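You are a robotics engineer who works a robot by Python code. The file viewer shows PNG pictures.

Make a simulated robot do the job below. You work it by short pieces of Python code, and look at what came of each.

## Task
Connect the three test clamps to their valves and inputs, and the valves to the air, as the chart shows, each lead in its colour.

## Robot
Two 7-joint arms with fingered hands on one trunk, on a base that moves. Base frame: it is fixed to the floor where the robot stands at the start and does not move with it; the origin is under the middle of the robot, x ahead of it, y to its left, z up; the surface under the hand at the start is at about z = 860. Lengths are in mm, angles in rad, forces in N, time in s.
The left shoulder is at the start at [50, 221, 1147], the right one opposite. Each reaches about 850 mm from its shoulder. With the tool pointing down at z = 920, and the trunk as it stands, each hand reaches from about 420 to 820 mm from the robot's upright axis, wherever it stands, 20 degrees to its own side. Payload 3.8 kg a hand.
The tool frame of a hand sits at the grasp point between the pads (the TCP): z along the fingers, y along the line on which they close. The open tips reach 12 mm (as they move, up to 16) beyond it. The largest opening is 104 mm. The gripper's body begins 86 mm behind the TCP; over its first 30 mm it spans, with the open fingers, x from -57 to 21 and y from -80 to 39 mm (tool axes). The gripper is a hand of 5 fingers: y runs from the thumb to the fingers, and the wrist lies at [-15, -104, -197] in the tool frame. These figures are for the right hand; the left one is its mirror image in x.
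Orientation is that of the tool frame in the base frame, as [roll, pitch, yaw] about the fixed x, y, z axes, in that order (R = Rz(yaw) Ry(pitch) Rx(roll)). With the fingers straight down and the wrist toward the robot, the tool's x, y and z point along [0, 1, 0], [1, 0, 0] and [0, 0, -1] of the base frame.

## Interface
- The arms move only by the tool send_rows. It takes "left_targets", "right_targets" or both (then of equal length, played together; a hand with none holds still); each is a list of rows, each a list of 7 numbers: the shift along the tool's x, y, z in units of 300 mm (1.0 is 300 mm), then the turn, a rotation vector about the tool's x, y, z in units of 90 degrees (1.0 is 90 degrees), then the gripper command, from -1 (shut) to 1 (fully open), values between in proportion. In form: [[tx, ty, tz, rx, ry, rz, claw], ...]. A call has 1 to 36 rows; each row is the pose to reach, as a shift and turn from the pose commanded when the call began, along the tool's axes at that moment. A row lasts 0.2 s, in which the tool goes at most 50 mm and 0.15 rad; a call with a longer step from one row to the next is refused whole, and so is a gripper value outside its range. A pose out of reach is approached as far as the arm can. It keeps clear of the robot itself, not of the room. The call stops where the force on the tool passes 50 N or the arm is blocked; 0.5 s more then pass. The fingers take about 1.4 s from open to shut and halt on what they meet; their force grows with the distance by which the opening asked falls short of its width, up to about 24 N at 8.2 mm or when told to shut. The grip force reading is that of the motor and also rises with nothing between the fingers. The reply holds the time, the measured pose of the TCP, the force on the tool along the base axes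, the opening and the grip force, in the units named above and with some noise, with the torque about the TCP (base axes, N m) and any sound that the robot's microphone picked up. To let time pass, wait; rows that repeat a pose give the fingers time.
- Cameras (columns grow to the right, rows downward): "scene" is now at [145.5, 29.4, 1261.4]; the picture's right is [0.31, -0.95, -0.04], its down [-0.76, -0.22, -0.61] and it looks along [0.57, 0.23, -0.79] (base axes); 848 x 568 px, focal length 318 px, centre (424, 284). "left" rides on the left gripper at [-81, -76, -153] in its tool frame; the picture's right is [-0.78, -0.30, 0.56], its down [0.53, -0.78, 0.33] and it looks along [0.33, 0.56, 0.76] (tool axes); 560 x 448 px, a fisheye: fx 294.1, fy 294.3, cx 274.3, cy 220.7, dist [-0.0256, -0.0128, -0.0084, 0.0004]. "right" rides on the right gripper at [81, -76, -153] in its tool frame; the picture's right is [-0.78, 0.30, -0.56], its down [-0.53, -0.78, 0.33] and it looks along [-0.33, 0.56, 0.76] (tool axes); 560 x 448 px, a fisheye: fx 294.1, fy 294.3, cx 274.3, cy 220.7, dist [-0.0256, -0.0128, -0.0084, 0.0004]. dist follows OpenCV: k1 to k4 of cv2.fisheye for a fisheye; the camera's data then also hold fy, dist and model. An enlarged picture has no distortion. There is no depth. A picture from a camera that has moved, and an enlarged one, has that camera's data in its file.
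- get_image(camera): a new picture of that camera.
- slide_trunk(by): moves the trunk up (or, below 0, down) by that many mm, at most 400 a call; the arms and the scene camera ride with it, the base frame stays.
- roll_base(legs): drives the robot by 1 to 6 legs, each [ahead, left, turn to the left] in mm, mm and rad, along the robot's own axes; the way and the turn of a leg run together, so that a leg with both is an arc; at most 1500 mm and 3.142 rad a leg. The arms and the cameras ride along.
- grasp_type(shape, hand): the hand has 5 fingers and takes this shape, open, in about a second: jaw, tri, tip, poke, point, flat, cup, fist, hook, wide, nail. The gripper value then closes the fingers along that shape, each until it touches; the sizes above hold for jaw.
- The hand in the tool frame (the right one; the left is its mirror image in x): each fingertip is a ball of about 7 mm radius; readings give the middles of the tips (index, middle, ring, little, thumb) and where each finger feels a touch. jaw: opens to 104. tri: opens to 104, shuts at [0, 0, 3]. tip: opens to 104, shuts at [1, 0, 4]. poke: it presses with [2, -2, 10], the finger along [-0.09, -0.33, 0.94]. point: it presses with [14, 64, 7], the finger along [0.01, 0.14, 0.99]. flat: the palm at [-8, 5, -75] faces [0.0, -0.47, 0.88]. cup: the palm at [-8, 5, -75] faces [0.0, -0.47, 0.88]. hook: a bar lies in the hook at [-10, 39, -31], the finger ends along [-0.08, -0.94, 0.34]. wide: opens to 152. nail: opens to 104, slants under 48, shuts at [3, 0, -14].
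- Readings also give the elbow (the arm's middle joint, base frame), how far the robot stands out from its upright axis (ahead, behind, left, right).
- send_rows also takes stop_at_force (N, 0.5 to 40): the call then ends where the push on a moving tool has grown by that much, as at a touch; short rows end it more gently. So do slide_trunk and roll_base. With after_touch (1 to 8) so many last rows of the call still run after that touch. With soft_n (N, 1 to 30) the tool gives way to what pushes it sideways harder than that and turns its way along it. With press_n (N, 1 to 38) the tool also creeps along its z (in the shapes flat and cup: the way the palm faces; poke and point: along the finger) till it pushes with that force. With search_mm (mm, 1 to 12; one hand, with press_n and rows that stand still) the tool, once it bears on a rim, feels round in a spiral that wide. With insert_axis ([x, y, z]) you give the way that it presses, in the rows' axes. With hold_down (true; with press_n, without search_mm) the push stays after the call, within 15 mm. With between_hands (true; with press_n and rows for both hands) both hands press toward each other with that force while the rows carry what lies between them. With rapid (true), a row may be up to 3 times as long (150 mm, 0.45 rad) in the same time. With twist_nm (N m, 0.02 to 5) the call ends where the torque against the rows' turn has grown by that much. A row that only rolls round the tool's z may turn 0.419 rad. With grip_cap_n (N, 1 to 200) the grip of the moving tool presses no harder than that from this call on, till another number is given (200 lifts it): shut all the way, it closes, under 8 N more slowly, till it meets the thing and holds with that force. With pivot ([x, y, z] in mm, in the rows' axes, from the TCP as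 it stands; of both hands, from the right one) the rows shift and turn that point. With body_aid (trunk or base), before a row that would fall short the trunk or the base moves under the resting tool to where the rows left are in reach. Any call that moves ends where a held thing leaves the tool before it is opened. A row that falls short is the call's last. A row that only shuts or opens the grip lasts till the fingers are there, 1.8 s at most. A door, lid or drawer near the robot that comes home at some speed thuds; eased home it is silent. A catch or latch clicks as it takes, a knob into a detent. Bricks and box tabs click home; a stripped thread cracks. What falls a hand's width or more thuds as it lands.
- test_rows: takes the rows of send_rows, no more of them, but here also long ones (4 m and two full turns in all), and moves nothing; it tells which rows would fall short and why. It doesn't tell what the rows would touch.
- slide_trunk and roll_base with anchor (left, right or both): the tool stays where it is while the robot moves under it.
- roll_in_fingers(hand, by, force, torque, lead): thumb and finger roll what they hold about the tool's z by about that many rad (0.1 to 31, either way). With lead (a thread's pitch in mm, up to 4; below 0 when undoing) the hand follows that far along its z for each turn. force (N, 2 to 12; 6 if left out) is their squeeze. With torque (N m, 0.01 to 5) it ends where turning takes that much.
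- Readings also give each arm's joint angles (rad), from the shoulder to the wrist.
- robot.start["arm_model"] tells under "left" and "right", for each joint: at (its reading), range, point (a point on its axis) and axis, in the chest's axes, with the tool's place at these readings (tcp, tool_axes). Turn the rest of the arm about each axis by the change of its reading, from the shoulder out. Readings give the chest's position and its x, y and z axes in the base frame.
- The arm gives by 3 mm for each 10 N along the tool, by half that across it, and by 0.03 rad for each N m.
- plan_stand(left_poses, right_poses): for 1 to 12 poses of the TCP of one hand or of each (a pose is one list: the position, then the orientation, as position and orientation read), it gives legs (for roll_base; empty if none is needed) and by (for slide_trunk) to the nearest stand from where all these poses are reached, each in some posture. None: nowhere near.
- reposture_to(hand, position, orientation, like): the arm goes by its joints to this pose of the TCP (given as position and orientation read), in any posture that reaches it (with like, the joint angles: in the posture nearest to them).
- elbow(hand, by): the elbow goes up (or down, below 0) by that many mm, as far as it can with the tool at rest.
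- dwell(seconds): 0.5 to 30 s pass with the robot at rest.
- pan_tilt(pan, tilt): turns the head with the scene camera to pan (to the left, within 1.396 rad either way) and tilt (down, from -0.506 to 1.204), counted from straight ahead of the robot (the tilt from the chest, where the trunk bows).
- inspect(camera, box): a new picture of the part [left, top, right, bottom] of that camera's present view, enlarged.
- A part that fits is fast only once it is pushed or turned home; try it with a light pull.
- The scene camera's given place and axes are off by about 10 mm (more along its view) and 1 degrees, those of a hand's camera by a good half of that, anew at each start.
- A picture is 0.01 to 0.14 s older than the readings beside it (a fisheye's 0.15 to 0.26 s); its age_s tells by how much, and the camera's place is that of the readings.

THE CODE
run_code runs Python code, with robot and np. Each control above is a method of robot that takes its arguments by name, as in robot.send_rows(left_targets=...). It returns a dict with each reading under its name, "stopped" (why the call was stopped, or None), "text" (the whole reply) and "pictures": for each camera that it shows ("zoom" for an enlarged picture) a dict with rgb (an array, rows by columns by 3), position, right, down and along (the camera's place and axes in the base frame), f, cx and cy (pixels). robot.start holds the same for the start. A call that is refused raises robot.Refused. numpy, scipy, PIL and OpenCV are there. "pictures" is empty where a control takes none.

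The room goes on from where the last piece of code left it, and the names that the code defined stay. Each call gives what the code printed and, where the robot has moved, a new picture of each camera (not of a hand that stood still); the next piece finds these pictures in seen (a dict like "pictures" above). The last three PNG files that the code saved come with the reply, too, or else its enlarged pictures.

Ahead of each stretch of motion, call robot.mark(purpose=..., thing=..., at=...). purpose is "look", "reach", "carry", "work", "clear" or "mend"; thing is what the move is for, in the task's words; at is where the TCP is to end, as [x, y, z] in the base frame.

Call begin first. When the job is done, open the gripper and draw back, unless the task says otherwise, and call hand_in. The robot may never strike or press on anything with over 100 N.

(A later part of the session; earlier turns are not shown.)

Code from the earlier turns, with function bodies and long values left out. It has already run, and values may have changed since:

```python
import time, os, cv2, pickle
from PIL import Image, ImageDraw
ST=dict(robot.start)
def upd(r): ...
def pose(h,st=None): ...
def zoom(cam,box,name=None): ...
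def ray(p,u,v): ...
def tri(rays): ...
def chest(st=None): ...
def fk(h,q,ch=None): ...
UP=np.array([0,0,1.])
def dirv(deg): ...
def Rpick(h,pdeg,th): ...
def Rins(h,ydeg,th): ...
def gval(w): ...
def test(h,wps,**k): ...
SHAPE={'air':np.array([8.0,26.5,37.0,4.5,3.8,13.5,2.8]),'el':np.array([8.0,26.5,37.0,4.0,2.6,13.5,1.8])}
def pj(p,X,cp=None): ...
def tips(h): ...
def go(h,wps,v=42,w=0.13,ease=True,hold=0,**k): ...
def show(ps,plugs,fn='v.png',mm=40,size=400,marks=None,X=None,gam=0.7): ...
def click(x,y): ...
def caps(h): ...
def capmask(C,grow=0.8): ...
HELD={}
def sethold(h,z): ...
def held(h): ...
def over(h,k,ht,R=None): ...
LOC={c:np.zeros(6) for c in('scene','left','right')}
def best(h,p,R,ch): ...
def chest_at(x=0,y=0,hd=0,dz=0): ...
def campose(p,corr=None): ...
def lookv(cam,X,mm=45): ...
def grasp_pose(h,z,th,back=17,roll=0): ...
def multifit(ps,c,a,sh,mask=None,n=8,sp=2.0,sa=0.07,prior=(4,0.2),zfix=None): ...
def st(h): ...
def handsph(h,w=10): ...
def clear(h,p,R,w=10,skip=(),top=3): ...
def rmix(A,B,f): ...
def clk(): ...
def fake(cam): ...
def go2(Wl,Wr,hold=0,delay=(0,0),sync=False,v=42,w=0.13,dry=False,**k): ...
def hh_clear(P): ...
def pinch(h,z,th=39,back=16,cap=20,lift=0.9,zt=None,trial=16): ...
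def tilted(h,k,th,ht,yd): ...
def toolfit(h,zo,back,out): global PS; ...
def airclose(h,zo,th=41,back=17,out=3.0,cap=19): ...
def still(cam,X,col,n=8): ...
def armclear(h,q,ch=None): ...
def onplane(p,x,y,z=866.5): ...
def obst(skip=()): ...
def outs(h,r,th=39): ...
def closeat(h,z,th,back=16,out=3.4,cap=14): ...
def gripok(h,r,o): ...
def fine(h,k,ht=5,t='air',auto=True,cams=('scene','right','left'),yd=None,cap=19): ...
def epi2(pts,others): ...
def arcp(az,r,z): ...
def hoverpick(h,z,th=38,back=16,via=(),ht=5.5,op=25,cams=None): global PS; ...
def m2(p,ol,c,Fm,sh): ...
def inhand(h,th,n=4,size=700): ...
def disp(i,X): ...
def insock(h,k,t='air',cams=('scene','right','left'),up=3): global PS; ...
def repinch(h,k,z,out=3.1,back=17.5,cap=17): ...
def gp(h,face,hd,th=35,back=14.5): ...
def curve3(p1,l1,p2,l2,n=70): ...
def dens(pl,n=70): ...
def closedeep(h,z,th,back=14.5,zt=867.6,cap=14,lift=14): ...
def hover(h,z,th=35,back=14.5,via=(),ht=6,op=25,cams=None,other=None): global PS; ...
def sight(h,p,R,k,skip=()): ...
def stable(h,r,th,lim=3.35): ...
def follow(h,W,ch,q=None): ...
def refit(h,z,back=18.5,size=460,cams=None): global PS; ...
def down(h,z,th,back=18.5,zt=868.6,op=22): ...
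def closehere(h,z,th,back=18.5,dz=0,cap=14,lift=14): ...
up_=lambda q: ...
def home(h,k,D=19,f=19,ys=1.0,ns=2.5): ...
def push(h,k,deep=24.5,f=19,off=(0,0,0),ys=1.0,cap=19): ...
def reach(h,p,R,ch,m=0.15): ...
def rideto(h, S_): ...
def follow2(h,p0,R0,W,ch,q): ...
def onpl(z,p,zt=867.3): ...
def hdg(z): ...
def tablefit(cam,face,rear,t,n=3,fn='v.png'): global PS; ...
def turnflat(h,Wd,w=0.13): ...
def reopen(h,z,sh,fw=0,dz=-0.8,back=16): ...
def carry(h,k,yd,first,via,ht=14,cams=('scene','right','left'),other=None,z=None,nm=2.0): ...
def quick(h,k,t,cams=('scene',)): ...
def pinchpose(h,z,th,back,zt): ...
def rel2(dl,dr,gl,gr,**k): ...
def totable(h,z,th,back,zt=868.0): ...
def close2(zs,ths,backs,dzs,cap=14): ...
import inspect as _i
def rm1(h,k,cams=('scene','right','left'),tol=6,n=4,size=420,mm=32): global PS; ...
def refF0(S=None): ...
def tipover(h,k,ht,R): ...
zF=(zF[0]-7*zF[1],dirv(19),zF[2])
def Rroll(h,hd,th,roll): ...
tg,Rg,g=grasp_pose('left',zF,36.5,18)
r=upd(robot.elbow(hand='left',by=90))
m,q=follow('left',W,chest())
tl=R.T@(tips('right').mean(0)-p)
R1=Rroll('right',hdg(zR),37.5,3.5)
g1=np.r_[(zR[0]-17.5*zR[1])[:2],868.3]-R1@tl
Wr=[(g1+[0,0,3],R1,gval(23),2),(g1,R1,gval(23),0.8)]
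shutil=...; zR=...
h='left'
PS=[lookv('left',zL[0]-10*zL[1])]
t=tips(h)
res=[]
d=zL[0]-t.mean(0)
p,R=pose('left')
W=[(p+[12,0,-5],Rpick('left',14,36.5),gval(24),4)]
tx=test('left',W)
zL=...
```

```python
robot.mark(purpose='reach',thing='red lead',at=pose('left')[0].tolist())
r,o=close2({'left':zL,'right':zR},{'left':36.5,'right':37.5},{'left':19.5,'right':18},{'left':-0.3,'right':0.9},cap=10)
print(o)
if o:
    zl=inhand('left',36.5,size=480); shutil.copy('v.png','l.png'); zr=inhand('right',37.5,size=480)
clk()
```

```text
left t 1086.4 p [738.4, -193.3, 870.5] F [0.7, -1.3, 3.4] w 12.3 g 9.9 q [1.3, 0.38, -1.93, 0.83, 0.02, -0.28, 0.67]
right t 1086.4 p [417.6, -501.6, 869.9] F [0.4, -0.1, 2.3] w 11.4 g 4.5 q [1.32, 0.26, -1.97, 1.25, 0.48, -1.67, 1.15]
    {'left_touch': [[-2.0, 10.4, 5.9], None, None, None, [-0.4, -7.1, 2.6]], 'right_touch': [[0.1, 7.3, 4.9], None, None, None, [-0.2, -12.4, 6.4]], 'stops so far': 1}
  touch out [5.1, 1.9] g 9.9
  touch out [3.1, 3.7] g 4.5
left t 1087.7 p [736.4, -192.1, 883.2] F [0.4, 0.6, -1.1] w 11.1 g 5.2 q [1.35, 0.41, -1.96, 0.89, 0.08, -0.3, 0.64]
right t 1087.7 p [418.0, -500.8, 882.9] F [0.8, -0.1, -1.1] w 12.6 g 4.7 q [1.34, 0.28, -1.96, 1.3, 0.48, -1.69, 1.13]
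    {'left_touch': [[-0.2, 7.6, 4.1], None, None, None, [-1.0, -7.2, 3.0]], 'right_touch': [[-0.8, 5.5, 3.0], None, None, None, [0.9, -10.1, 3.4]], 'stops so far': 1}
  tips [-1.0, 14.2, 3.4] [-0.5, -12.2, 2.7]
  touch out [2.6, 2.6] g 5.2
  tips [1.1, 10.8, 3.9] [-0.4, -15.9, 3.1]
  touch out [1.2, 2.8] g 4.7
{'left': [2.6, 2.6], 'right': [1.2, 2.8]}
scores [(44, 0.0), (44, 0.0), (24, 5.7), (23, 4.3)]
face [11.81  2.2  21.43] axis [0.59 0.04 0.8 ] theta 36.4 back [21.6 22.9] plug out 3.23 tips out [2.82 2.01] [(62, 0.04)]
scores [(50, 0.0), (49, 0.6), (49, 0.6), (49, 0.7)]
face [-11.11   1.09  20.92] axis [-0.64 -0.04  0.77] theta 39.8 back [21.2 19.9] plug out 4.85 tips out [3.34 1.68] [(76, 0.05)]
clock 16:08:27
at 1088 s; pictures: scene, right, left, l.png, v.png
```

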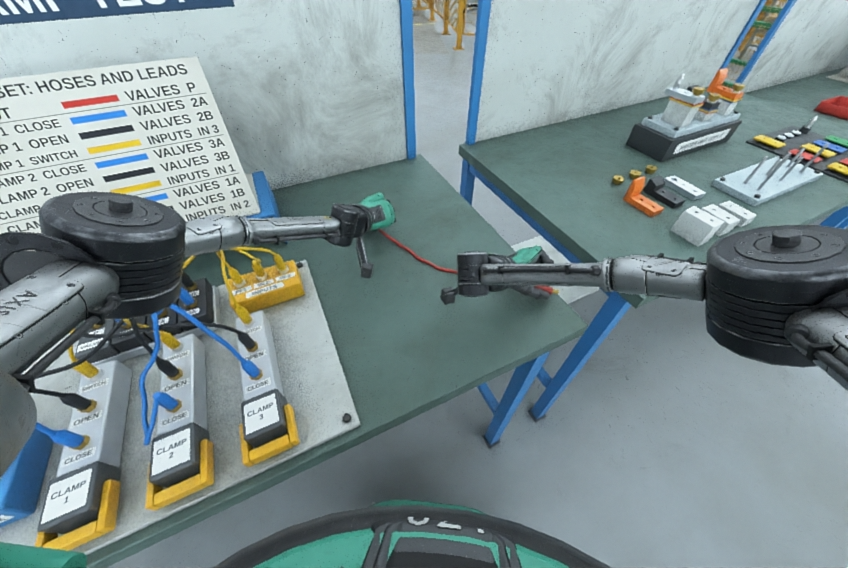

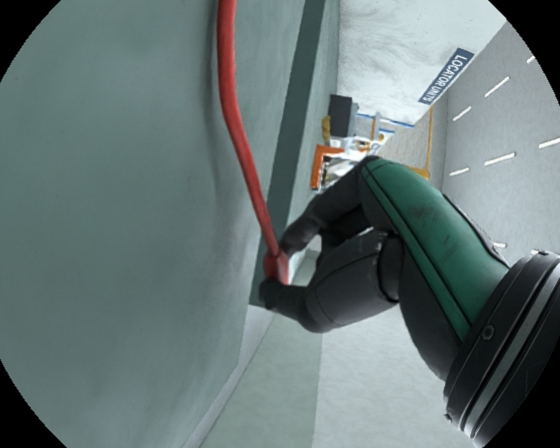

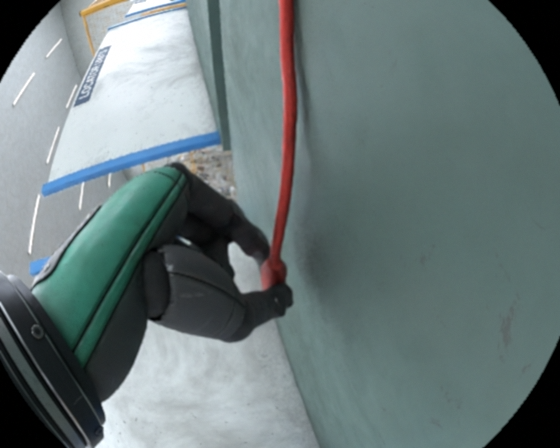

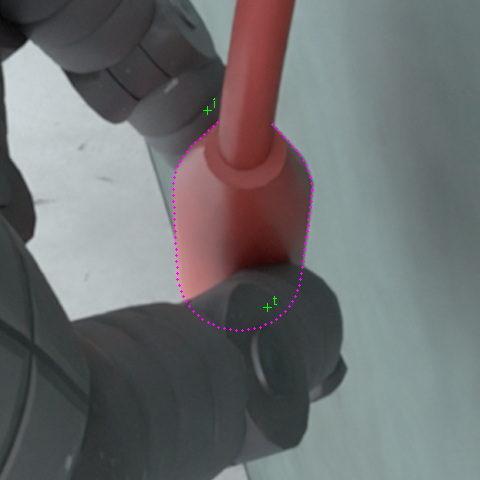

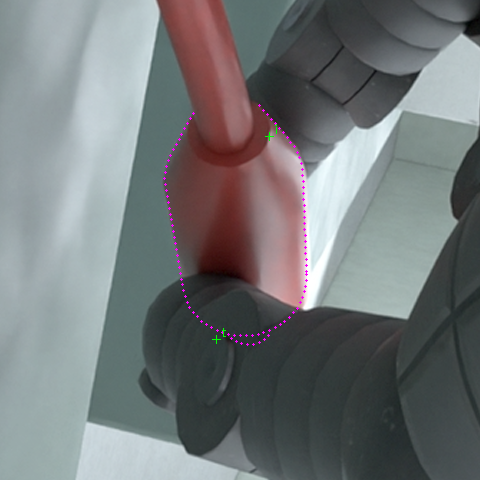

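```python
sethold('left',(zl[0]-2.5*zl[1],zl[1],zl[2])); sethold('right',(zr[0]-1.5*zr[1],zr[1],zr[2]))
x0,y0,h0=ST['robot x, y, heading']; print(x0,y0,np.degrees(h0))
dzc=(chest()[0][2]-1152.7)/1.03
for S in ((-110,500),(-130,500),(-130,540),(-150,520),(-90,540)):
    ch=chest_at(S[0],S[1],np.degrees(h0),dzc); o=[]
    for yd in (-35,-20):
        for ht in (-12,220):
            p,R=over('right','OUT',ht,Rins('right',yd,39)); o.append(round(float(best('right',p,R,ch)[0]),2))
    p,R=over('left','P',-12,Rins('left',0,36.5)); o.append(round(float(best('left',p,R,ch)[0]),2)); print(S,o)
S=np.array([-130,520.]); sh_=np.array([x0-S[0],y0-S[1],0])
pl0,Rl0=pose('left'); pr0,Rr0=pose('right')
RlE=Rins('left',-5,36.5); RrE=Rins('right',-25,39.8)
plE=np.array([520,345,1195.])+sh_; prE=np.array([295,365,1170.])+sh_
u=(pr0-pl0); u/=np.linalg.norm(u)
Wl=[(pl0+u*20+[0,0,35],rmix(Rl0,RlE,0.08),-1,14),((pl0+plE)/2+[5,0,0],rmix(Rl0,RlE,0.5),-1,32),(plE,RlE,-1,36)]
Wr=[(pr0-u*16+[0,0,35],rmix(Rr0,RrE,0.08),-1,14),((pr0+prE)/2+[10,0,0],rmix(Rr0,RrE,0.5),-1,32),(prE,RrE,-1,36)]
P,ok=go2(Wl,Wr,sync=True,dry=True); print(ok,hh_clear(P),plE,prE)
for hh,W in (('left',Wl),('right',Wr)):
    m,q=follow(hh,W,chest()); print(hh,m,q,fk(hh,q,chest())[2][3])
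for i in range(0,len(P['left']),3):
    E={}
    for hh in P:
        p,R,_=P[hh][i]; c,a,sh=HELD[hh]; E[hh]=(p+R@(c-37*a),-R@a)
    d=E['right'][0]-E['left'][0]; L=np.linalg.norm(d); print(i,round(L),round(np.degrees(np.arccos(E['left'][1]@d/L))),round(np.degrees(np.arccos(-E['right'][1]@d/L))))
```

```text
-18.9 -125.4 -20.626480624709636
(-110, 500) [0.3, 0.12, 0.36, 0.19, 0.93]
(-130, 500) [0.37, 0.19, 0.43, 0.26, 0.89]
(-130, 540) [0.36, 0.19, 0.44, 0.28, 0.75]
(-150, 520) [0.43, 0.26, 0.51, 0.34, 0.77]
(-90, 540) [0.23, 0.05, 0.31, 0.14, 0.83]
18 rows every row is in reach
left 
True 70 [ 631.1 -300.4 1195. ] [ 406.1 -280.4 1170. ]
left 0.55 [ 1.82  0.59 -1.65  1.32  1.38 -0.84  1.34] [ 361.67  113.89 1313.53]
right 0.31 [ 1.38  0.85 -1.17  2.2   0.99 -1.14  1.69] [  48.5  -603.63 1224.46]
0 408 32 15
3 368 28 17
6 315 31 34
9 273 49 52
12 242 71 68
15 226 90 80
at 1088 s; pictures: scene
```

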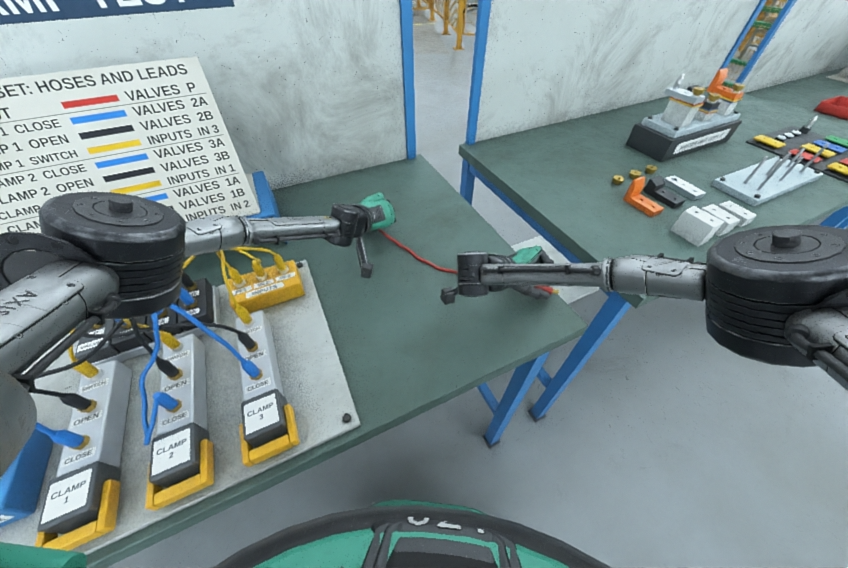

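```python
robot.mark(purpose='carry',thing='red lead to VALVES P and AIR OUT',at=prE.tolist())
r=go2(Wl[:1],Wr[:1],sync=True)
okl=stable('left',r,36.5); okr=stable('right',r,39.8); st('left'); st('right')
if okl and okr:
    r=go2(Wl[1:],Wr[1:],sync=True,hold=1); outs('left',r,36.5); outs('right',r,39.8); st('left'); st('right'); print(ST['left_elbow'],ST['right_elbow'])
clk()
```

```text
left t 1089.1 p [728.5, -200.0, 903.1] F [0.3, 0.0, 1.1] w 0.1 g 3.6 q [1.42, 0.44, -1.99, 0.99, 0.22, -0.35, 0.61]
right t 1089.1 p [423.3, -493.6, 902.9] F [0.8, -0.7, -0.9] w 13.7 g 4.8 q [1.37, 0.33, -1.91, 1.37, 0.49, -1.69, 1.14]
   STOPPED: stopped in row 4 (left hand): the held thing left the tool; the commanded pose is now the measured one {'right_touch': [[-0.1, 6.3, 3.3], None, None, None, [-0.2, -8.5, 3.3]], 'stops so far': 1}
  touch out None g 3.6
  touch out [2.0, 2.0] g 4.8
  tips [-1.3, 6.8, 3.6] [0.6, -6.9, 3.3]
  tips [1.2, 11.5, 3.7] [0.5, -15.3, 2.2]
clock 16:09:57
at 1089 s; pictures: scene, right, left
```

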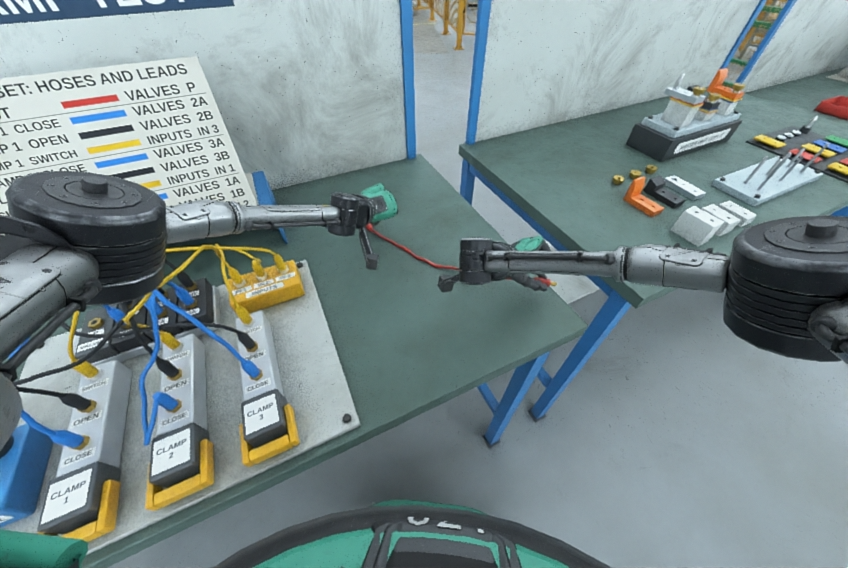

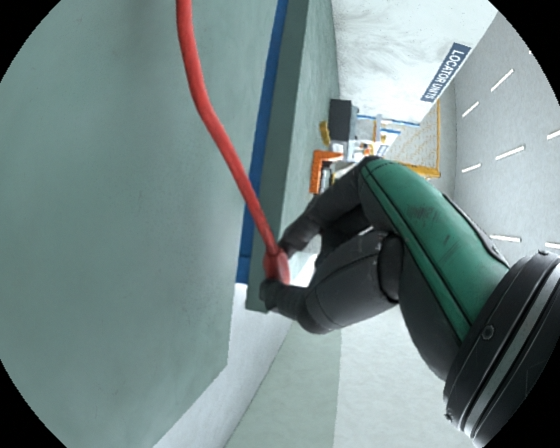

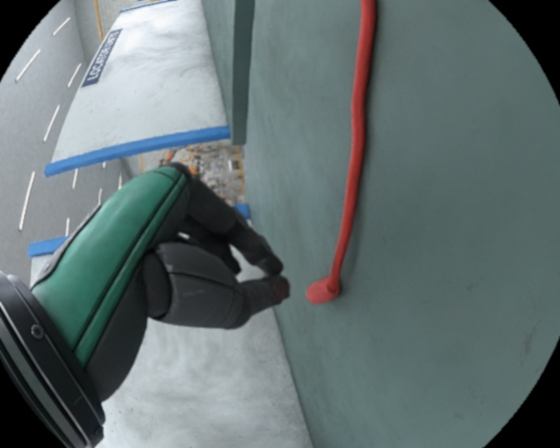

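```python
LOC['left']=np.zeros(6); F=fake('left'); 
p=lookv('left',np.array([735,-178,867.]),60); PS=[p]; Image.fromarray(p['rgb']).save('l.png'); print(pj(p,np.array([745,-180,867.])),pj(p,np.array([715,-185,867.])),p['rgb'].shape); clk()
```

```text
[232.46 231.49] [265.58 196.46] (560, 560, 3)
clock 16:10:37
at 1090 s; pictures: l.png
```

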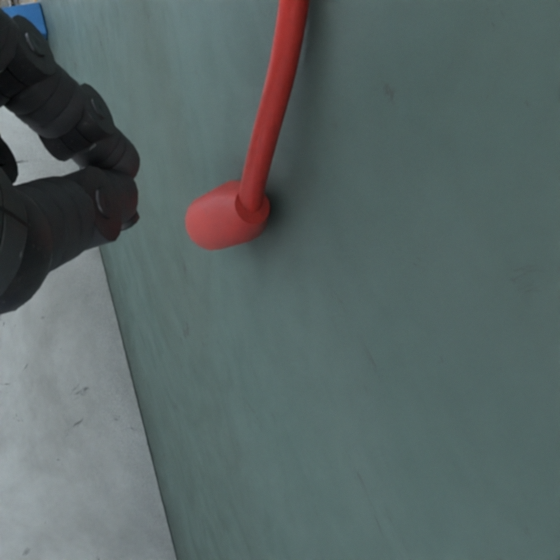

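```python
r1=onplane(p,253,207,867.0); f1=onplane(p,209,223,867.0); print(r1,f1,np.linalg.norm(f1-r1)); res=[]
for hd_ in (4,14,24):
    z=multifit([p],r1+37*dirv(hd_),dirv(hd_),SHAPE['air'],mask=capmask(caps('left')),n=3,sp=2,zfix=866.8,prior=(8,0.25)); res.append(z); print(z[0],round(hdg(z),1),z[1][2].round(2),z[3])
zL=max(res,key=lambda z:z[3][0][0]-200*(z[3][0][1] or 1)); show([p],[zL[:3]],size=520,mm=30); clk()
```

```text
[ 724.85 -183.88  867.  ] [ 763.68 -184.47  867.  ] 38.83916359040745
scores [(59, 0.0), (59, 0.4), (44, 1.2)]
[ 764.98 -184.74  865.81] -0.1 0.01 [(88, 0.0)]
scores [(-13, 0.0), (-16, 6.1), (-16, 5.6)]
[ 765.87 -178.01  866.73] 7.7 -0.0 [(28, 0.15)]
scores [(-24, 0.0), (-30, 10.4), (-31, 10.8)]
[ 761.15 -169.52  866.81] 22.7 0.0 [(18, 0.12)]
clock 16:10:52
at 1090 s; pictures: v.png
```

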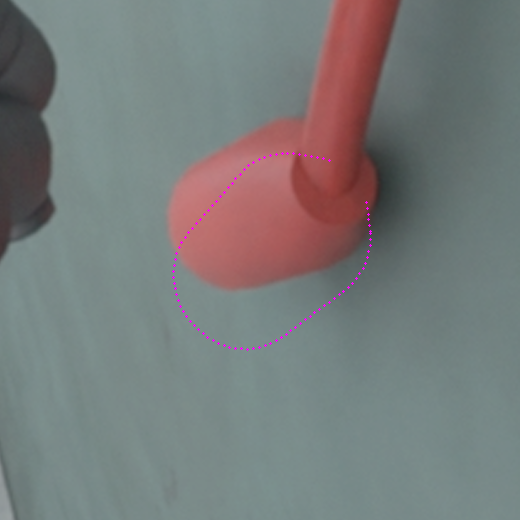

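```python
zL=res[0]; h='left'; p,R=pose(h)
tg,Rg,g=grasp_pose(h,(np.r_[zL[0][:2],867.3],dirv(0),zL[2]),36.5,16.5)
W=[(p+(tg-p)*[0.7,0.7,0.25],rmix(R,Rg,0.7),gval(24),5),(tg+[0,0,12],Rg,gval(24),6),(tg+[0,0,2],Rg,gval(24),4)]
tx=test(h,W); print(tx[:100]); m,q=follow(h,W,chest()); print(m,fk(h,q,chest())[2][3],clear(h,tg,Rg,w=24))
if tx.startswith('every'):
    robot.mark(purpose='mend',thing='red lead',at=tg.tolist())
    r=go(h,W,hold=2,grip_cap_n=200); zL=refit(h,zL); st(h); outs('right',r,39.8)
clk()
```

```text
every row is in reach
left fingertips at the last pose, as now bent (base frame): [[747.0, -190.0, 8
0.58 [ 348.81   73.22 1153.73] {'IN3': ('w', 60), 'nutIN3': ('c', 78), 'IN2': ('w', 98)}
left t 1092.8 p [747.3, -184.0, 873.2] F [-1.2, 0.5, -0.8] w 23.9 g 0.1 q [1.23, 0.44, -1.76, 0.71, -0.06, 0.08, 0.46]
    {'right_touch': [[0.8, 6.5, 3.0], None, None, None, [0.3, -8.4, 3.3]], 'stops so far': 1}
  err [1.44 0.74 1.22] [-0.05 -0.13  0.21]
scores [(67, 0.0), (67, 0.1), (67, 0.0), (67, 0.1), (66, 0.1)]
face [ 764.1  -185.38  867.22] deg 0.2 [(93, 0.05)] tips [ 749.88 -183.54  870.55] back 14.2 left -1.9
  tips [-0.5, 19.0, 3.7] [-0.7, -19.9, 3.6]
  touch out [2.5, 2.3] g 4.3
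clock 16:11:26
at 1093 s; pictures: scene, left, v.png
```

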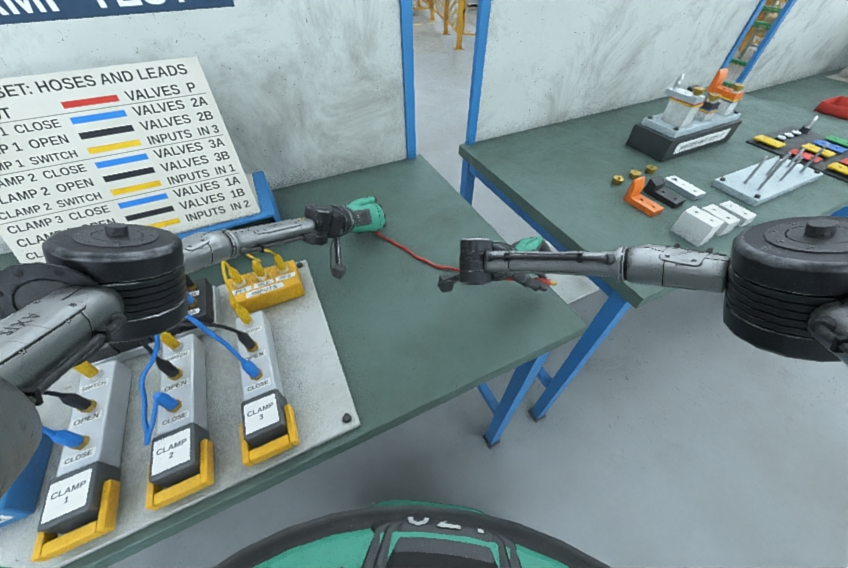

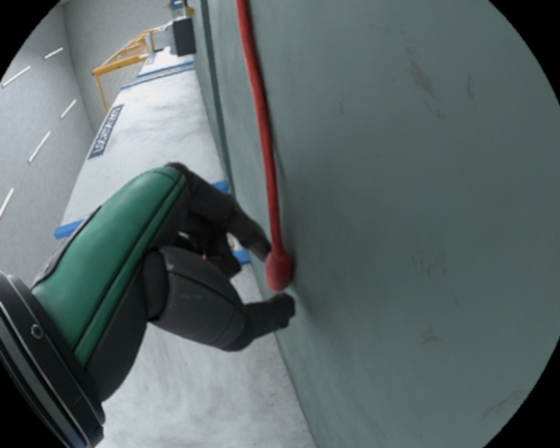

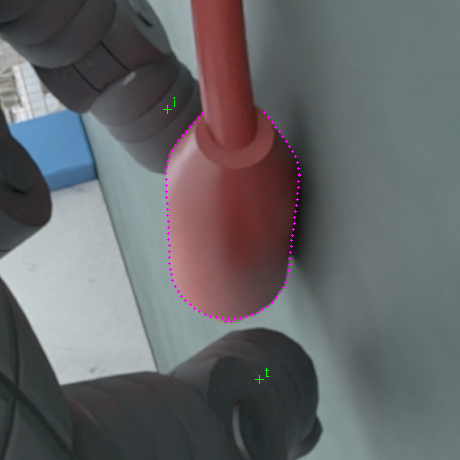

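```python
r,o=closehere('left',zL,36.5,back=17,dz=-2.7,cap=14,lift=12); outs('right',r,39.8)
if o: zl=inhand('left',36.5,size=480)
clk()
```

```text
left t 1095.2 p [743.7, -185.0, 871.3] F [0.9, 0.8, 0.9] w 11.9 g 14.3 q [1.22, 0.44, -1.74, 0.73, -0.06, 0.06, 0.46]
    {'left_touch': [[-0.1, 7.7, 3.4], None, None, None, [-0.8, -7.3, 2.9]], 'right_touch': [[-0.4, 6.3, 3.5], None, None, None, [-0.1, -8.1, 3.0]], 'stops so far': 1}
  tips [-0.7, 11.9, 4.4] [-0.3, -14.0, 2.9]
  touch out [2.1, 2.4] g 14.3
  tips [ 746.34 -183.94  868.73]
left t 1096.5 p [744.7, -185.9, 882.3] F [0.8, -0.2, 0.1] w 11.8 g 13.7 q [1.27, 0.47, -1.8, 0.8, -0.04, 0.04, 0.49]
    {'left_touch': [[0.0, 7.9, 2.9], None, None, None, [-1.5, -8.2, 2.7]], 'right_touch': [[0.4, 6.6, 2.9], None, None, None, [-0.2, -8.7, 3.1]], 'stops so far': 1}
  tips [-0.7, 11.9, 4.4] [-0.3, -14.0, 2.9]
  touch out [1.7, 2.8] g 13.7
  touch out [2.2, 1.8] g 4.5
scores [(49, 0.0), (48, 0.1), (48, 0.2), (48, 0.1)]
face [ 9.71  0.95 18.24] axis [0.6 0.  0.8] theta 36.7 back [17.3 18.3] plug out 3.1 tips out [3.19 1.97] [(69, 0.04)]
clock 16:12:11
at 1096 s; pictures: scene, left, v.png
```

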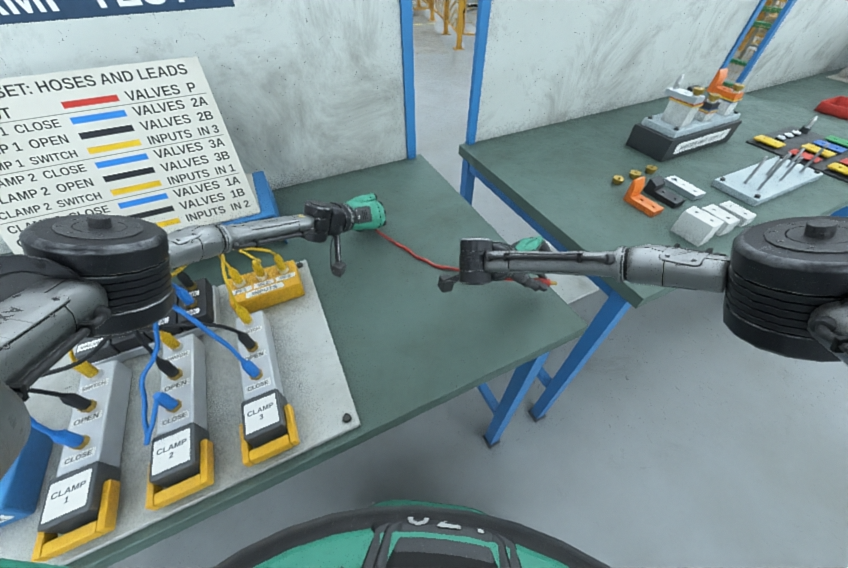

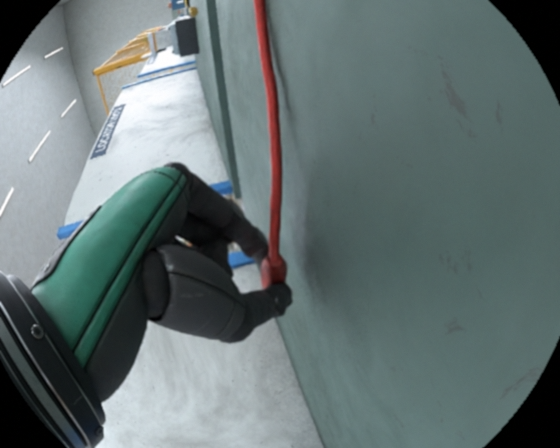

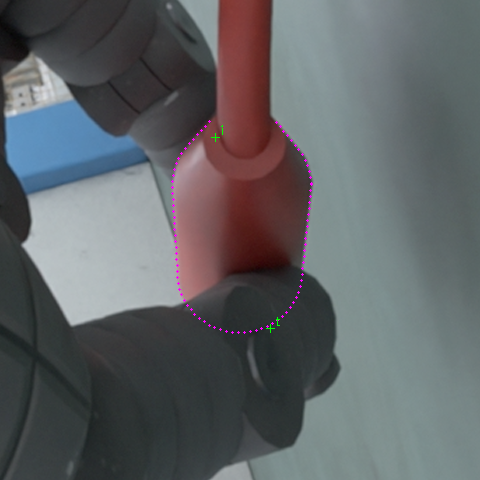

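```python
sethold('left',(zl[0]-2.0*zl[1],zl[1],zl[2]))
pl0,Rl0=pose('left'); pr0,Rr0=pose('right'); u=(pr0-pl0)*[1,1,0]; u/=np.linalg.norm(u)
Wl=[(pl0+u*14+[0,0,40],rmix(Rl0,RlE,0.14),-1,14),((pl0+plE)/2+[15,10,0],rmix(Rl0,RlE,0.55),-1,32),(plE,RlE,-1,36)]
Wr=[(pr0-u*10+[0,0,22],rmix(Rr0,RrE,0.12),-1,14),((pr0+prE)/2+[0,-15,0],rmix(Rr0,RrE,0.55),-1,32),(prE,RrE,-1,36)]
P,ok=go2(Wl,Wr,sync=True,dry=True); print(hh_clear(P))
if ok:
    robot.mark(purpose='carry',thing='red lead to VALVES P and AIR OUT',at=prE.tolist())
    r=go2(Wl[:1],Wr[:1],sync=True)
    okl=stable('left',r,36.5); okr=stable('right',r,39.8); st('left'); st('right')
    if okl and okr:
        r=go2(Wl[1:],Wr[1:],sync=True,hold=1); outs('left',r,36.5); outs('right',r,39.8); st('left'); st('right'); print(ST['left_elbow'],ST['right_elbow'])
clk()
```

```text
19 rows every row is in reach
left 
133
left t 1098.0 p [733.5, -197.0, 921.3] F [-0.6, 0.5, -0.3] w 11.8 g 13.5 q [1.5, 0.49, -2.09, 0.97, 0.23, -0.05, 0.75]
right t 1098.0 p [431.0, -486.9, 924.6] F [-0.6, -0.6, 0.1] w 15.1 g 4.8 q [1.4, 0.44, -1.81, 1.5, 0.54, -1.62, 1.16]
    {'left_touch': [[0.4, 8.0, 2.9], None, None, None, [-0.8, -7.9, 2.4]], 'right_touch': [[0.2, 6.3, 2.9], None, None, None, [0.1, -10.3, 2.8]], 'stops so far': 1}
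  touch out [1.4, 2.1] g 13.5
  touch out [2.0, 1.9] g 4.8
  tips [-0.7, 11.9, 4.4] [-0.3, -14.0, 2.9]
  tips [1.6, 11.5, 3.7] [-1.1, -14.7, 2.3]
left t 1100.8 p [684.0, -250.7, 1081.0] F [-1.1, 0.6, -0.3] w 11.8 g 13.7 q [2.01, 0.47, -2.33, 1.24, 1.59, -0.3, 0.82]
right t 1100.8 p [414.5, -369.9, 1072.8] F [0.6, 0.6, 0.4] w 0.0 g 2.5 q [1.45, 0.81, -1.39, 2.05, 0.89, -1.37, 1.43]
   STOPPED: stopped in row 11 (right hand): the held thing left the tool; the commanded pose is now the measured one {'left_touch': [[-0.1, 8.1, 3.0], None, None, None, [-1.0, -7.4, 2.9]], 'heard': 'thud', 'stops so far': 1}
  touch out [1.9, 2.5] g 13.7
  touch out None g 2.5
  tips [-0.7, 11.9, 4.4] [-0.3, -14.0, 2.9]
  tips [0.4, 4.4, 4.3] [0.1, -8.4, 2.4]
[356.1, 87.9, 1346.8] [63.2, -597.8, 1230.9]
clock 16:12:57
at 1101 s; pictures: scene, right, left
```

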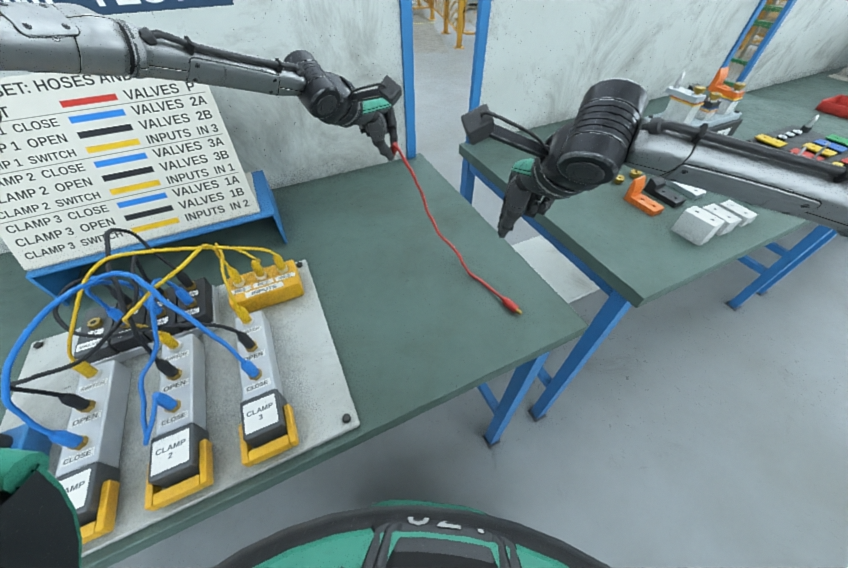

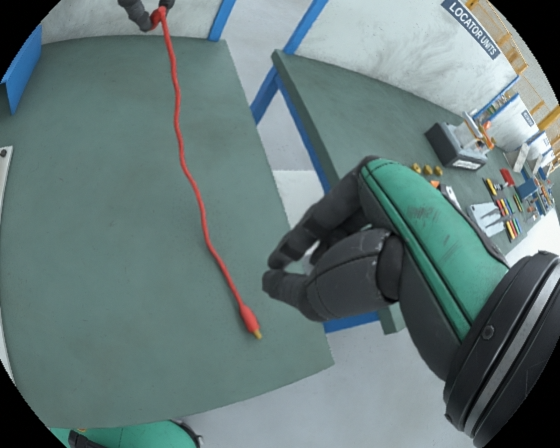

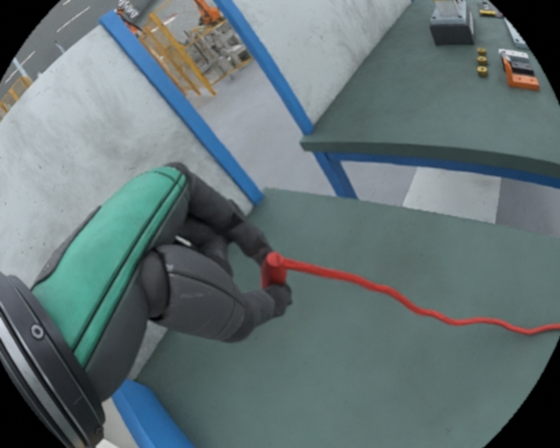

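```python
pl0,Rl0=pose('left'); pr0,Rr0=pose('right')
Wl=[(np.array([620,-285,1190.]),rmix(Rl0,RlE,0.6),-1,30),(np.array([568,-312,1290.]),RlE,-1,22),(np.array([555,-318,1345.]),RlE,-1,8)]
Wr=[(np.array([425,-450,1050.]),rmix(Rr0,RrE,0.6),gval(30),30),(np.array([450,-475,990.]),RrE,gval(34),20)]
P,ok=go2(Wl,Wr,dry=True); print(hh_clear(P))
for hh,W in (('left',Wl),('right',Wr)):
    m,q=follow(hh,W,chest()); print(hh,m,q,fk(hh,q,chest())[2][3])
if ok:
    robot.mark(purpose='mend',thing='red lead',at=Wl[-1][0].tolist())
    for hh in ('right',): pass
    r=go2(Wl,Wr,hold=3); outs('left',r,36.5); st('left')
clk()
```

```text
19 rows every row is in reach
left 
146
left 0.24 [ 2.45  0.45 -2.11  1.38  1.95 -0.83  1.37] [ 296.18  101.78 1452.87]
right 0.46 [ 1.15  1.07 -1.36  1.73  1.28 -0.5   1.  ] [ -19.59 -622.31 1191.17]
left t 1105.8 p [554.2, -317.5, 1345.0] F [0.6, 0.3, 0.5] w 11.8 g 14.0 q [2.34, 0.5, -1.93, 1.38, 1.78, -0.92, 1.41]
right t 1105.8 p [449.7, -475.0, 991.2] F [0.9, -1.1, 0.7] w 30.7 g 0.0 q [1.13, 1.07, -1.34, 1.73, 1.26, -0.51, 1.0]
    {'left_touch': [[-0.1, 7.4, 3.4], None, None, None, [-1.0, -7.0, 2.8]], 'stops so far': 1}
  touch out [2.1, 2.5] g 14.0
  tips [-0.7, 11.9, 4.4] [0.7, -12.0, 3.0]
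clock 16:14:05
at 1106 s; pictures: scene, right, left
```

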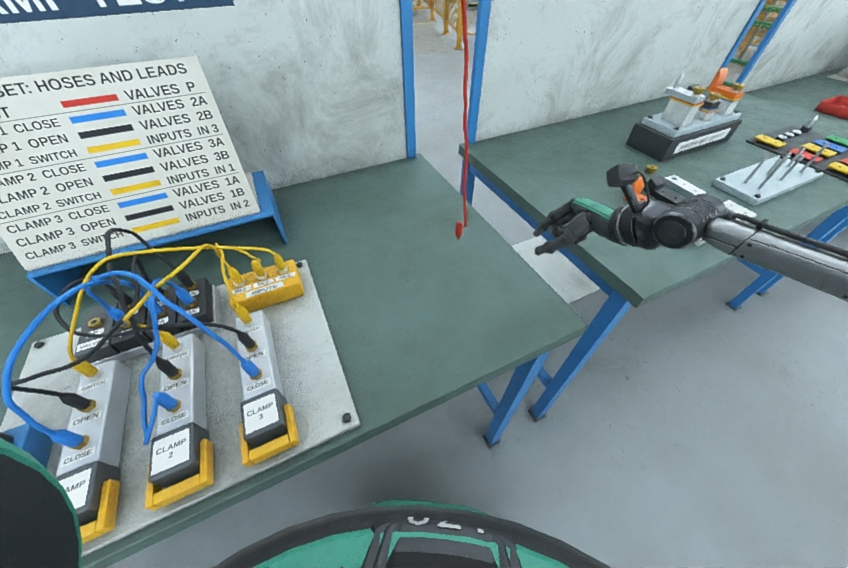

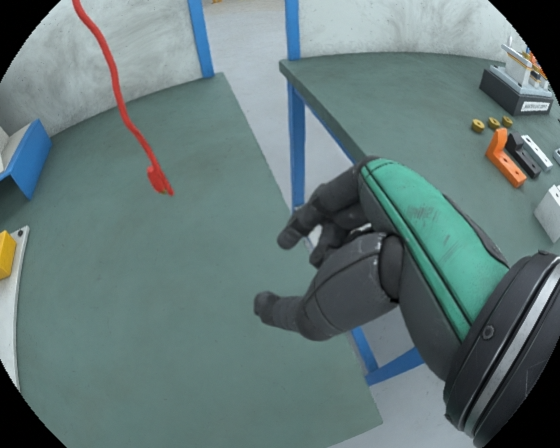

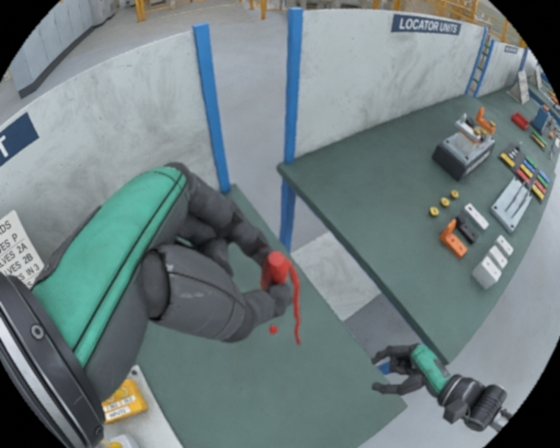

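```python
ps=zoom('scene',[415,195,505,255]); pr=zoom('right',[122,140,202,220])
im=np.hstack([cv2.resize(ps['rgb'],(750,500)),cv2.resize(pr['rgb'],(500,500))]); Image.fromarray(im).save('v.png'); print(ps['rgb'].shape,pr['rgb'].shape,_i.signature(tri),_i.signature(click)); clk()
```

```text
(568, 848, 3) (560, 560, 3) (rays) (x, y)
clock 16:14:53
at 1110 s; pictures: v.png
```

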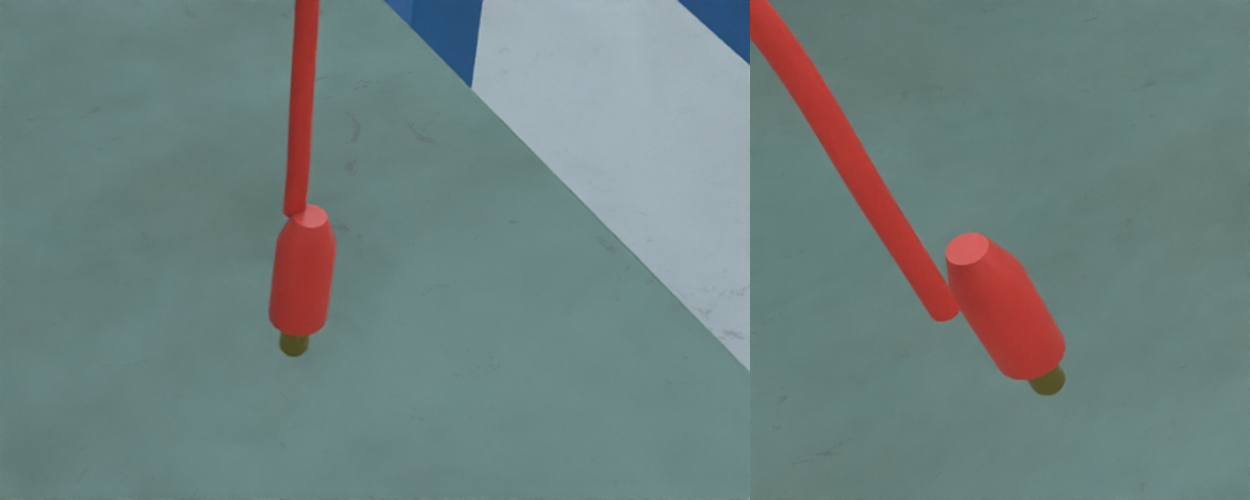

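```python
r=upd(robot.dwell(seconds=5)); outs('left',r,36.5)
ims=[]
for i in range(3):
    pr=zoom('right',[122,140,202,220]); ims.append(cv2.resize(pr['rgb'],(400,400)))
Image.fromarray(np.hstack(ims)).save('v.png'); clk()
```

```text
touch out [2.1, 2.3] g 14.1
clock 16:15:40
at 1119 s; pictures: scene, v.png
```

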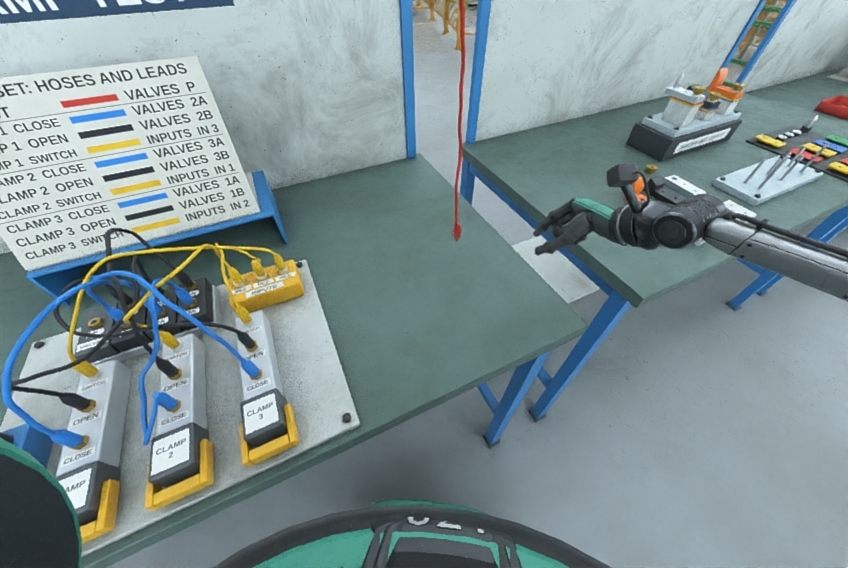

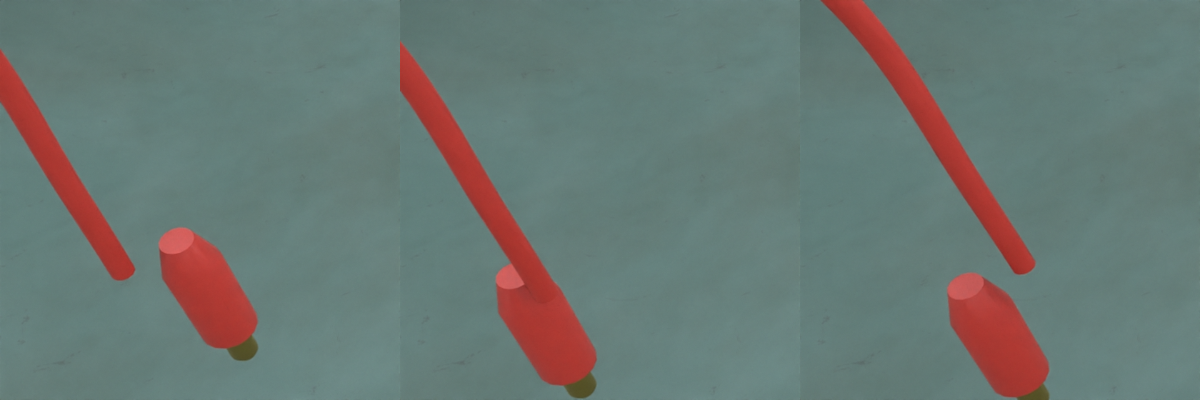

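```python
for uv in ((301,497),(333,437),(340,490),(253,540)):
    print(tri([ray(ps,331,396),ray(pr,*uv)]))
print(pose('left')[0],held('left')[0]-37*held('left')[1])
```

```text
(array([ 580.57, -349.31,  915.81]), [2.6140593032369384, 2.6140593032368185])
(array([ 595.31, -353.01,  908.97]), [2.275929296696844, 2.2759292966972664])
(array([ 589.13, -352.8 ,  907.44]), [3.070971537825824, 3.070971537825467])
(array([ 566.11, -344.96,  925.6 ]), [5.13675351180164, 5.136753511801636])
[ 554.2 -317.5 1344.9] [ 554.73 -320.79 1363.46]
at 1119 s; pictures: none, as the robot has not moved
```

```python
pl0,Rl0=pose('left'); S_,N_=handsph('right',30); X=S_[:,:3]@RrE.T; print('lowest below TCP',(X[:,2]-S_[:,3]).min())
Wl=[(pl0-[0,0,42],Rl0,-1,12),(pl0-[0,0,54],Rl0,-1,2.5)]
Wr=[(np.array([555,-408,912.]),RrE,gval(30),22)]
robot.mark(purpose='mend',thing='red lead',at=[580,-353,890])
r=go2(Wl,Wr,hold=6); outs('left',r,36.5)
X0=np.array([582,-350,880.]); PS=[lookv('scene',X0,60),lookv('right',X0,60)]; show(PS,[],X=X0,size=500,mm=50); clk()
```

```text
lowest below TCP -11.841417617967616
left t 1122.8 p [553.4, -317.7, 1291.4] F [0.9, 0.3, -0.3] w 11.8 g 13.7 q [2.3, 0.54, -2.0, 1.51, 1.67, -0.82, 1.52]
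right t 1122.8 p [553.2, -406.8, 913.4] F [-0.1, -0.4, -0.2] w 29.4 g 0.0 q [1.12, 0.59, -1.4, 1.22, 1.2, -0.43, 0.97]
    {'left_touch': [[0.0, 7.9, 2.8], None, None, None, [0.0, -6.8, 2.4]], 'stops so far': 1}
  touch out [1.7, 1.4] g 13.7
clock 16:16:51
at 1123 s; pictures: scene, right, left, v.png
```

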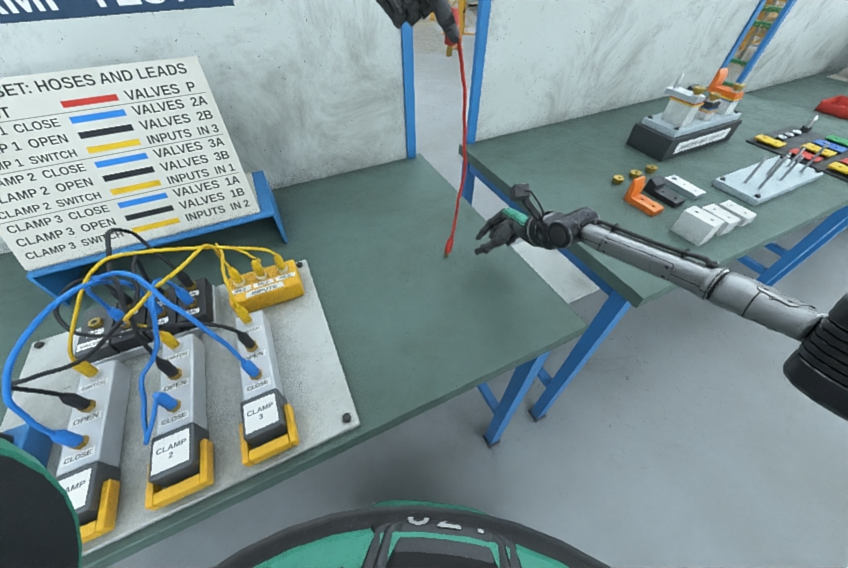

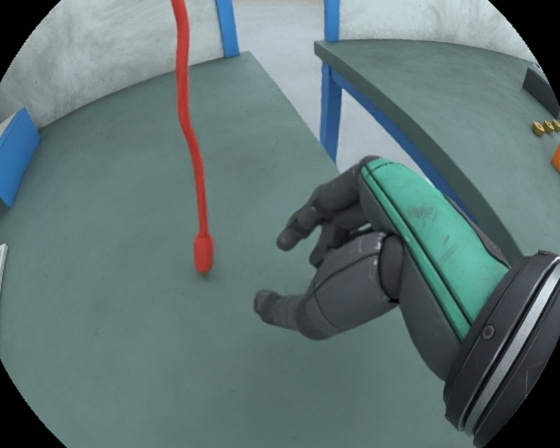

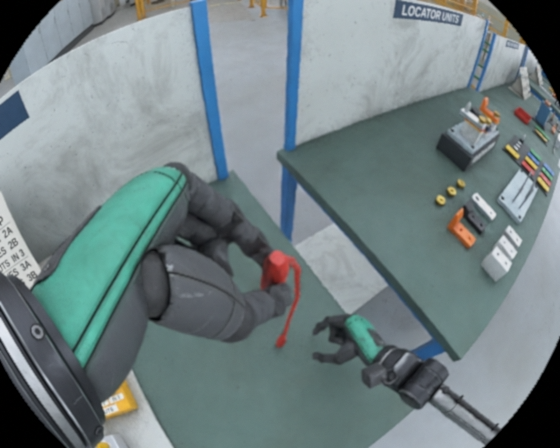

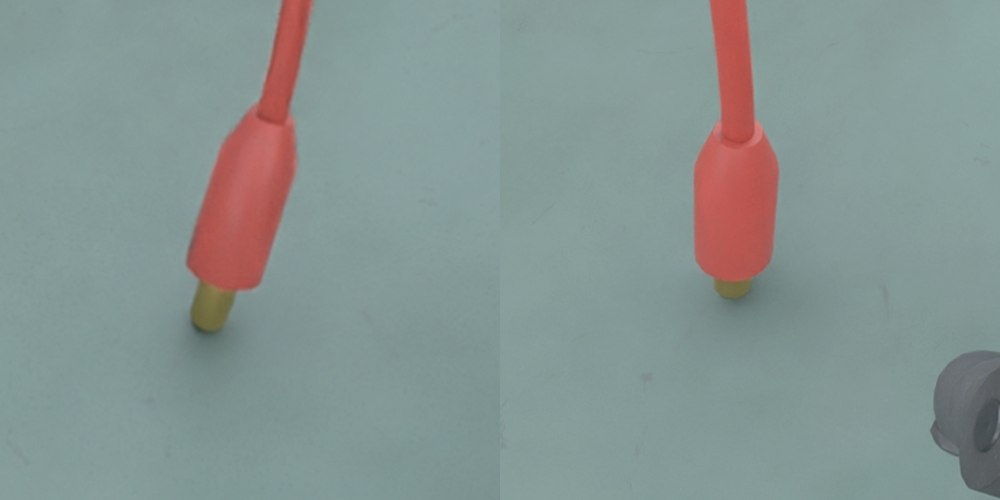

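```python
def pxin(p,X,size,mm,uv):
    # pixel of a show() tile -> ray, by projecting a plane through X
    return None
res=[]
for c0,a0 in (([578,-345,872],[0.1,0.25,-1]),([582,-348,872],[0.25,0.2,-1]),([574,-342,872],[-0.1,0.25,-1])):
    a0=np.array(a0,float); a0/=np.linalg.norm(a0); z=multifit(PS,np.array(c0,float),a0,SHAPE['air'],n=4,sp=3,sa=0.12,prior=(10,0.4)); res.append(z); print(z[0],z[1],z[3])
zH=max(res,key=lambda z:sum(n for n,e in z[3] if e is not None and e<0.12)); show(PS,[zH[:3]],X=X0,size=500,mm=50); clk()
```

```text
scores [(21, 0.0), (5, 8.5), (-29, 15.4), (-46, 25.8)]
[ 592.87 -347.29  859.65] [ 0.36 -0.01 -0.93] [(69, 0.14), (38, 0.1)]
scores [(44, 0.0), (12, 1.4), (0, 0.9), (-3, 0.6)]
[ 585.72 -345.66  870.66] [ 0.14  0.16 -0.98] [(98, 0.12), (44, 0.13)]
scores [(0, 0.0), (-11, 4.0), (-39, 13.2), (-46, 12.4)]
[ 577.96 -341.96  868.05] [-0.39  0.31 -0.87] [(98, 0.19), (60, 0.12)]
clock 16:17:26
at 1123 s; pictures: v.png
```

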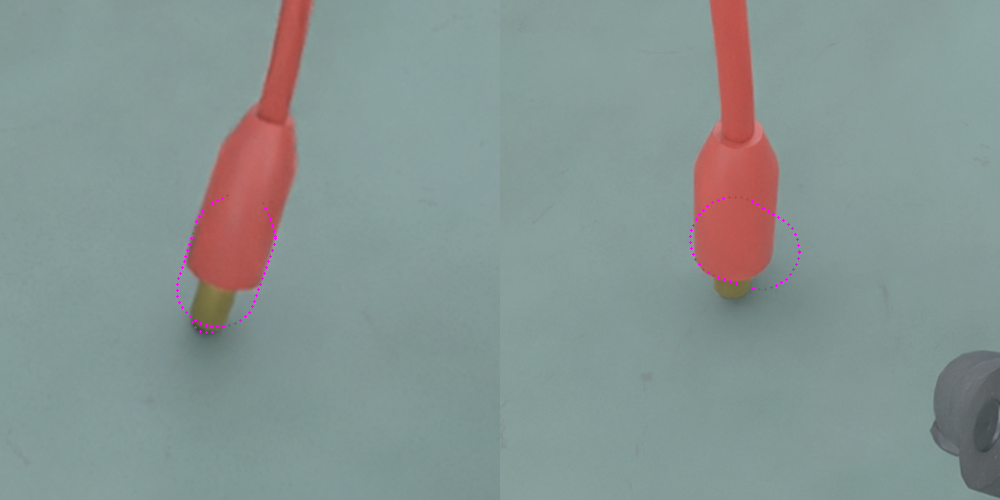

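```python
def tile2px(p,X,size,mm,u,v):
    o,Rc=campose(p); c=pj(p,X); w=mm*p['f']/((X-o)@Rc[:,2]); return c[0]+(u-size/2)/size*2*w, c[1]+(v-size/2)/size*2*w
T=lambda i,u,v: ray(PS[i],*tile2px(PS[i],X0,500,50,u,v))
tipX,e1=tri([T(0,208,317),T(1,233,283)]); rearX,e2=tri([T(0,276,117),T(1,238,135)]); a0=(tipX-rearX); print(tipX,rearX,e1,e2,np.linalg.norm(a0)); a0/=np.linalg.norm(a0)
zH=multifit(PS,rearX+37*a0,a0,SHAPE['air'],n=5,sp=1.5,prior=(6,0.3)); print(zH[0],zH[1],zH[3]); show(PS,[zH[:3]],X=X0,size=500,mm=50); clk()
```

```text
[ 584.04 -342.22  862.41] [ 588.95 -355.49  908.58] [0.7207272535260366, 0.7207272535263548] [0.8194444422262496, 0.8194444422260899] 48.29867726762452
scores [(126, 0.0), (122, 0.9), (121, 1.0), (120, 1.0), (119, 0.9)]
[ 584.31 -345.38  874.21] [-0.13  0.27 -0.96] [(145, 0.15), (105, 0.18)]
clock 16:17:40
at 1123 s; pictures: v.png
```

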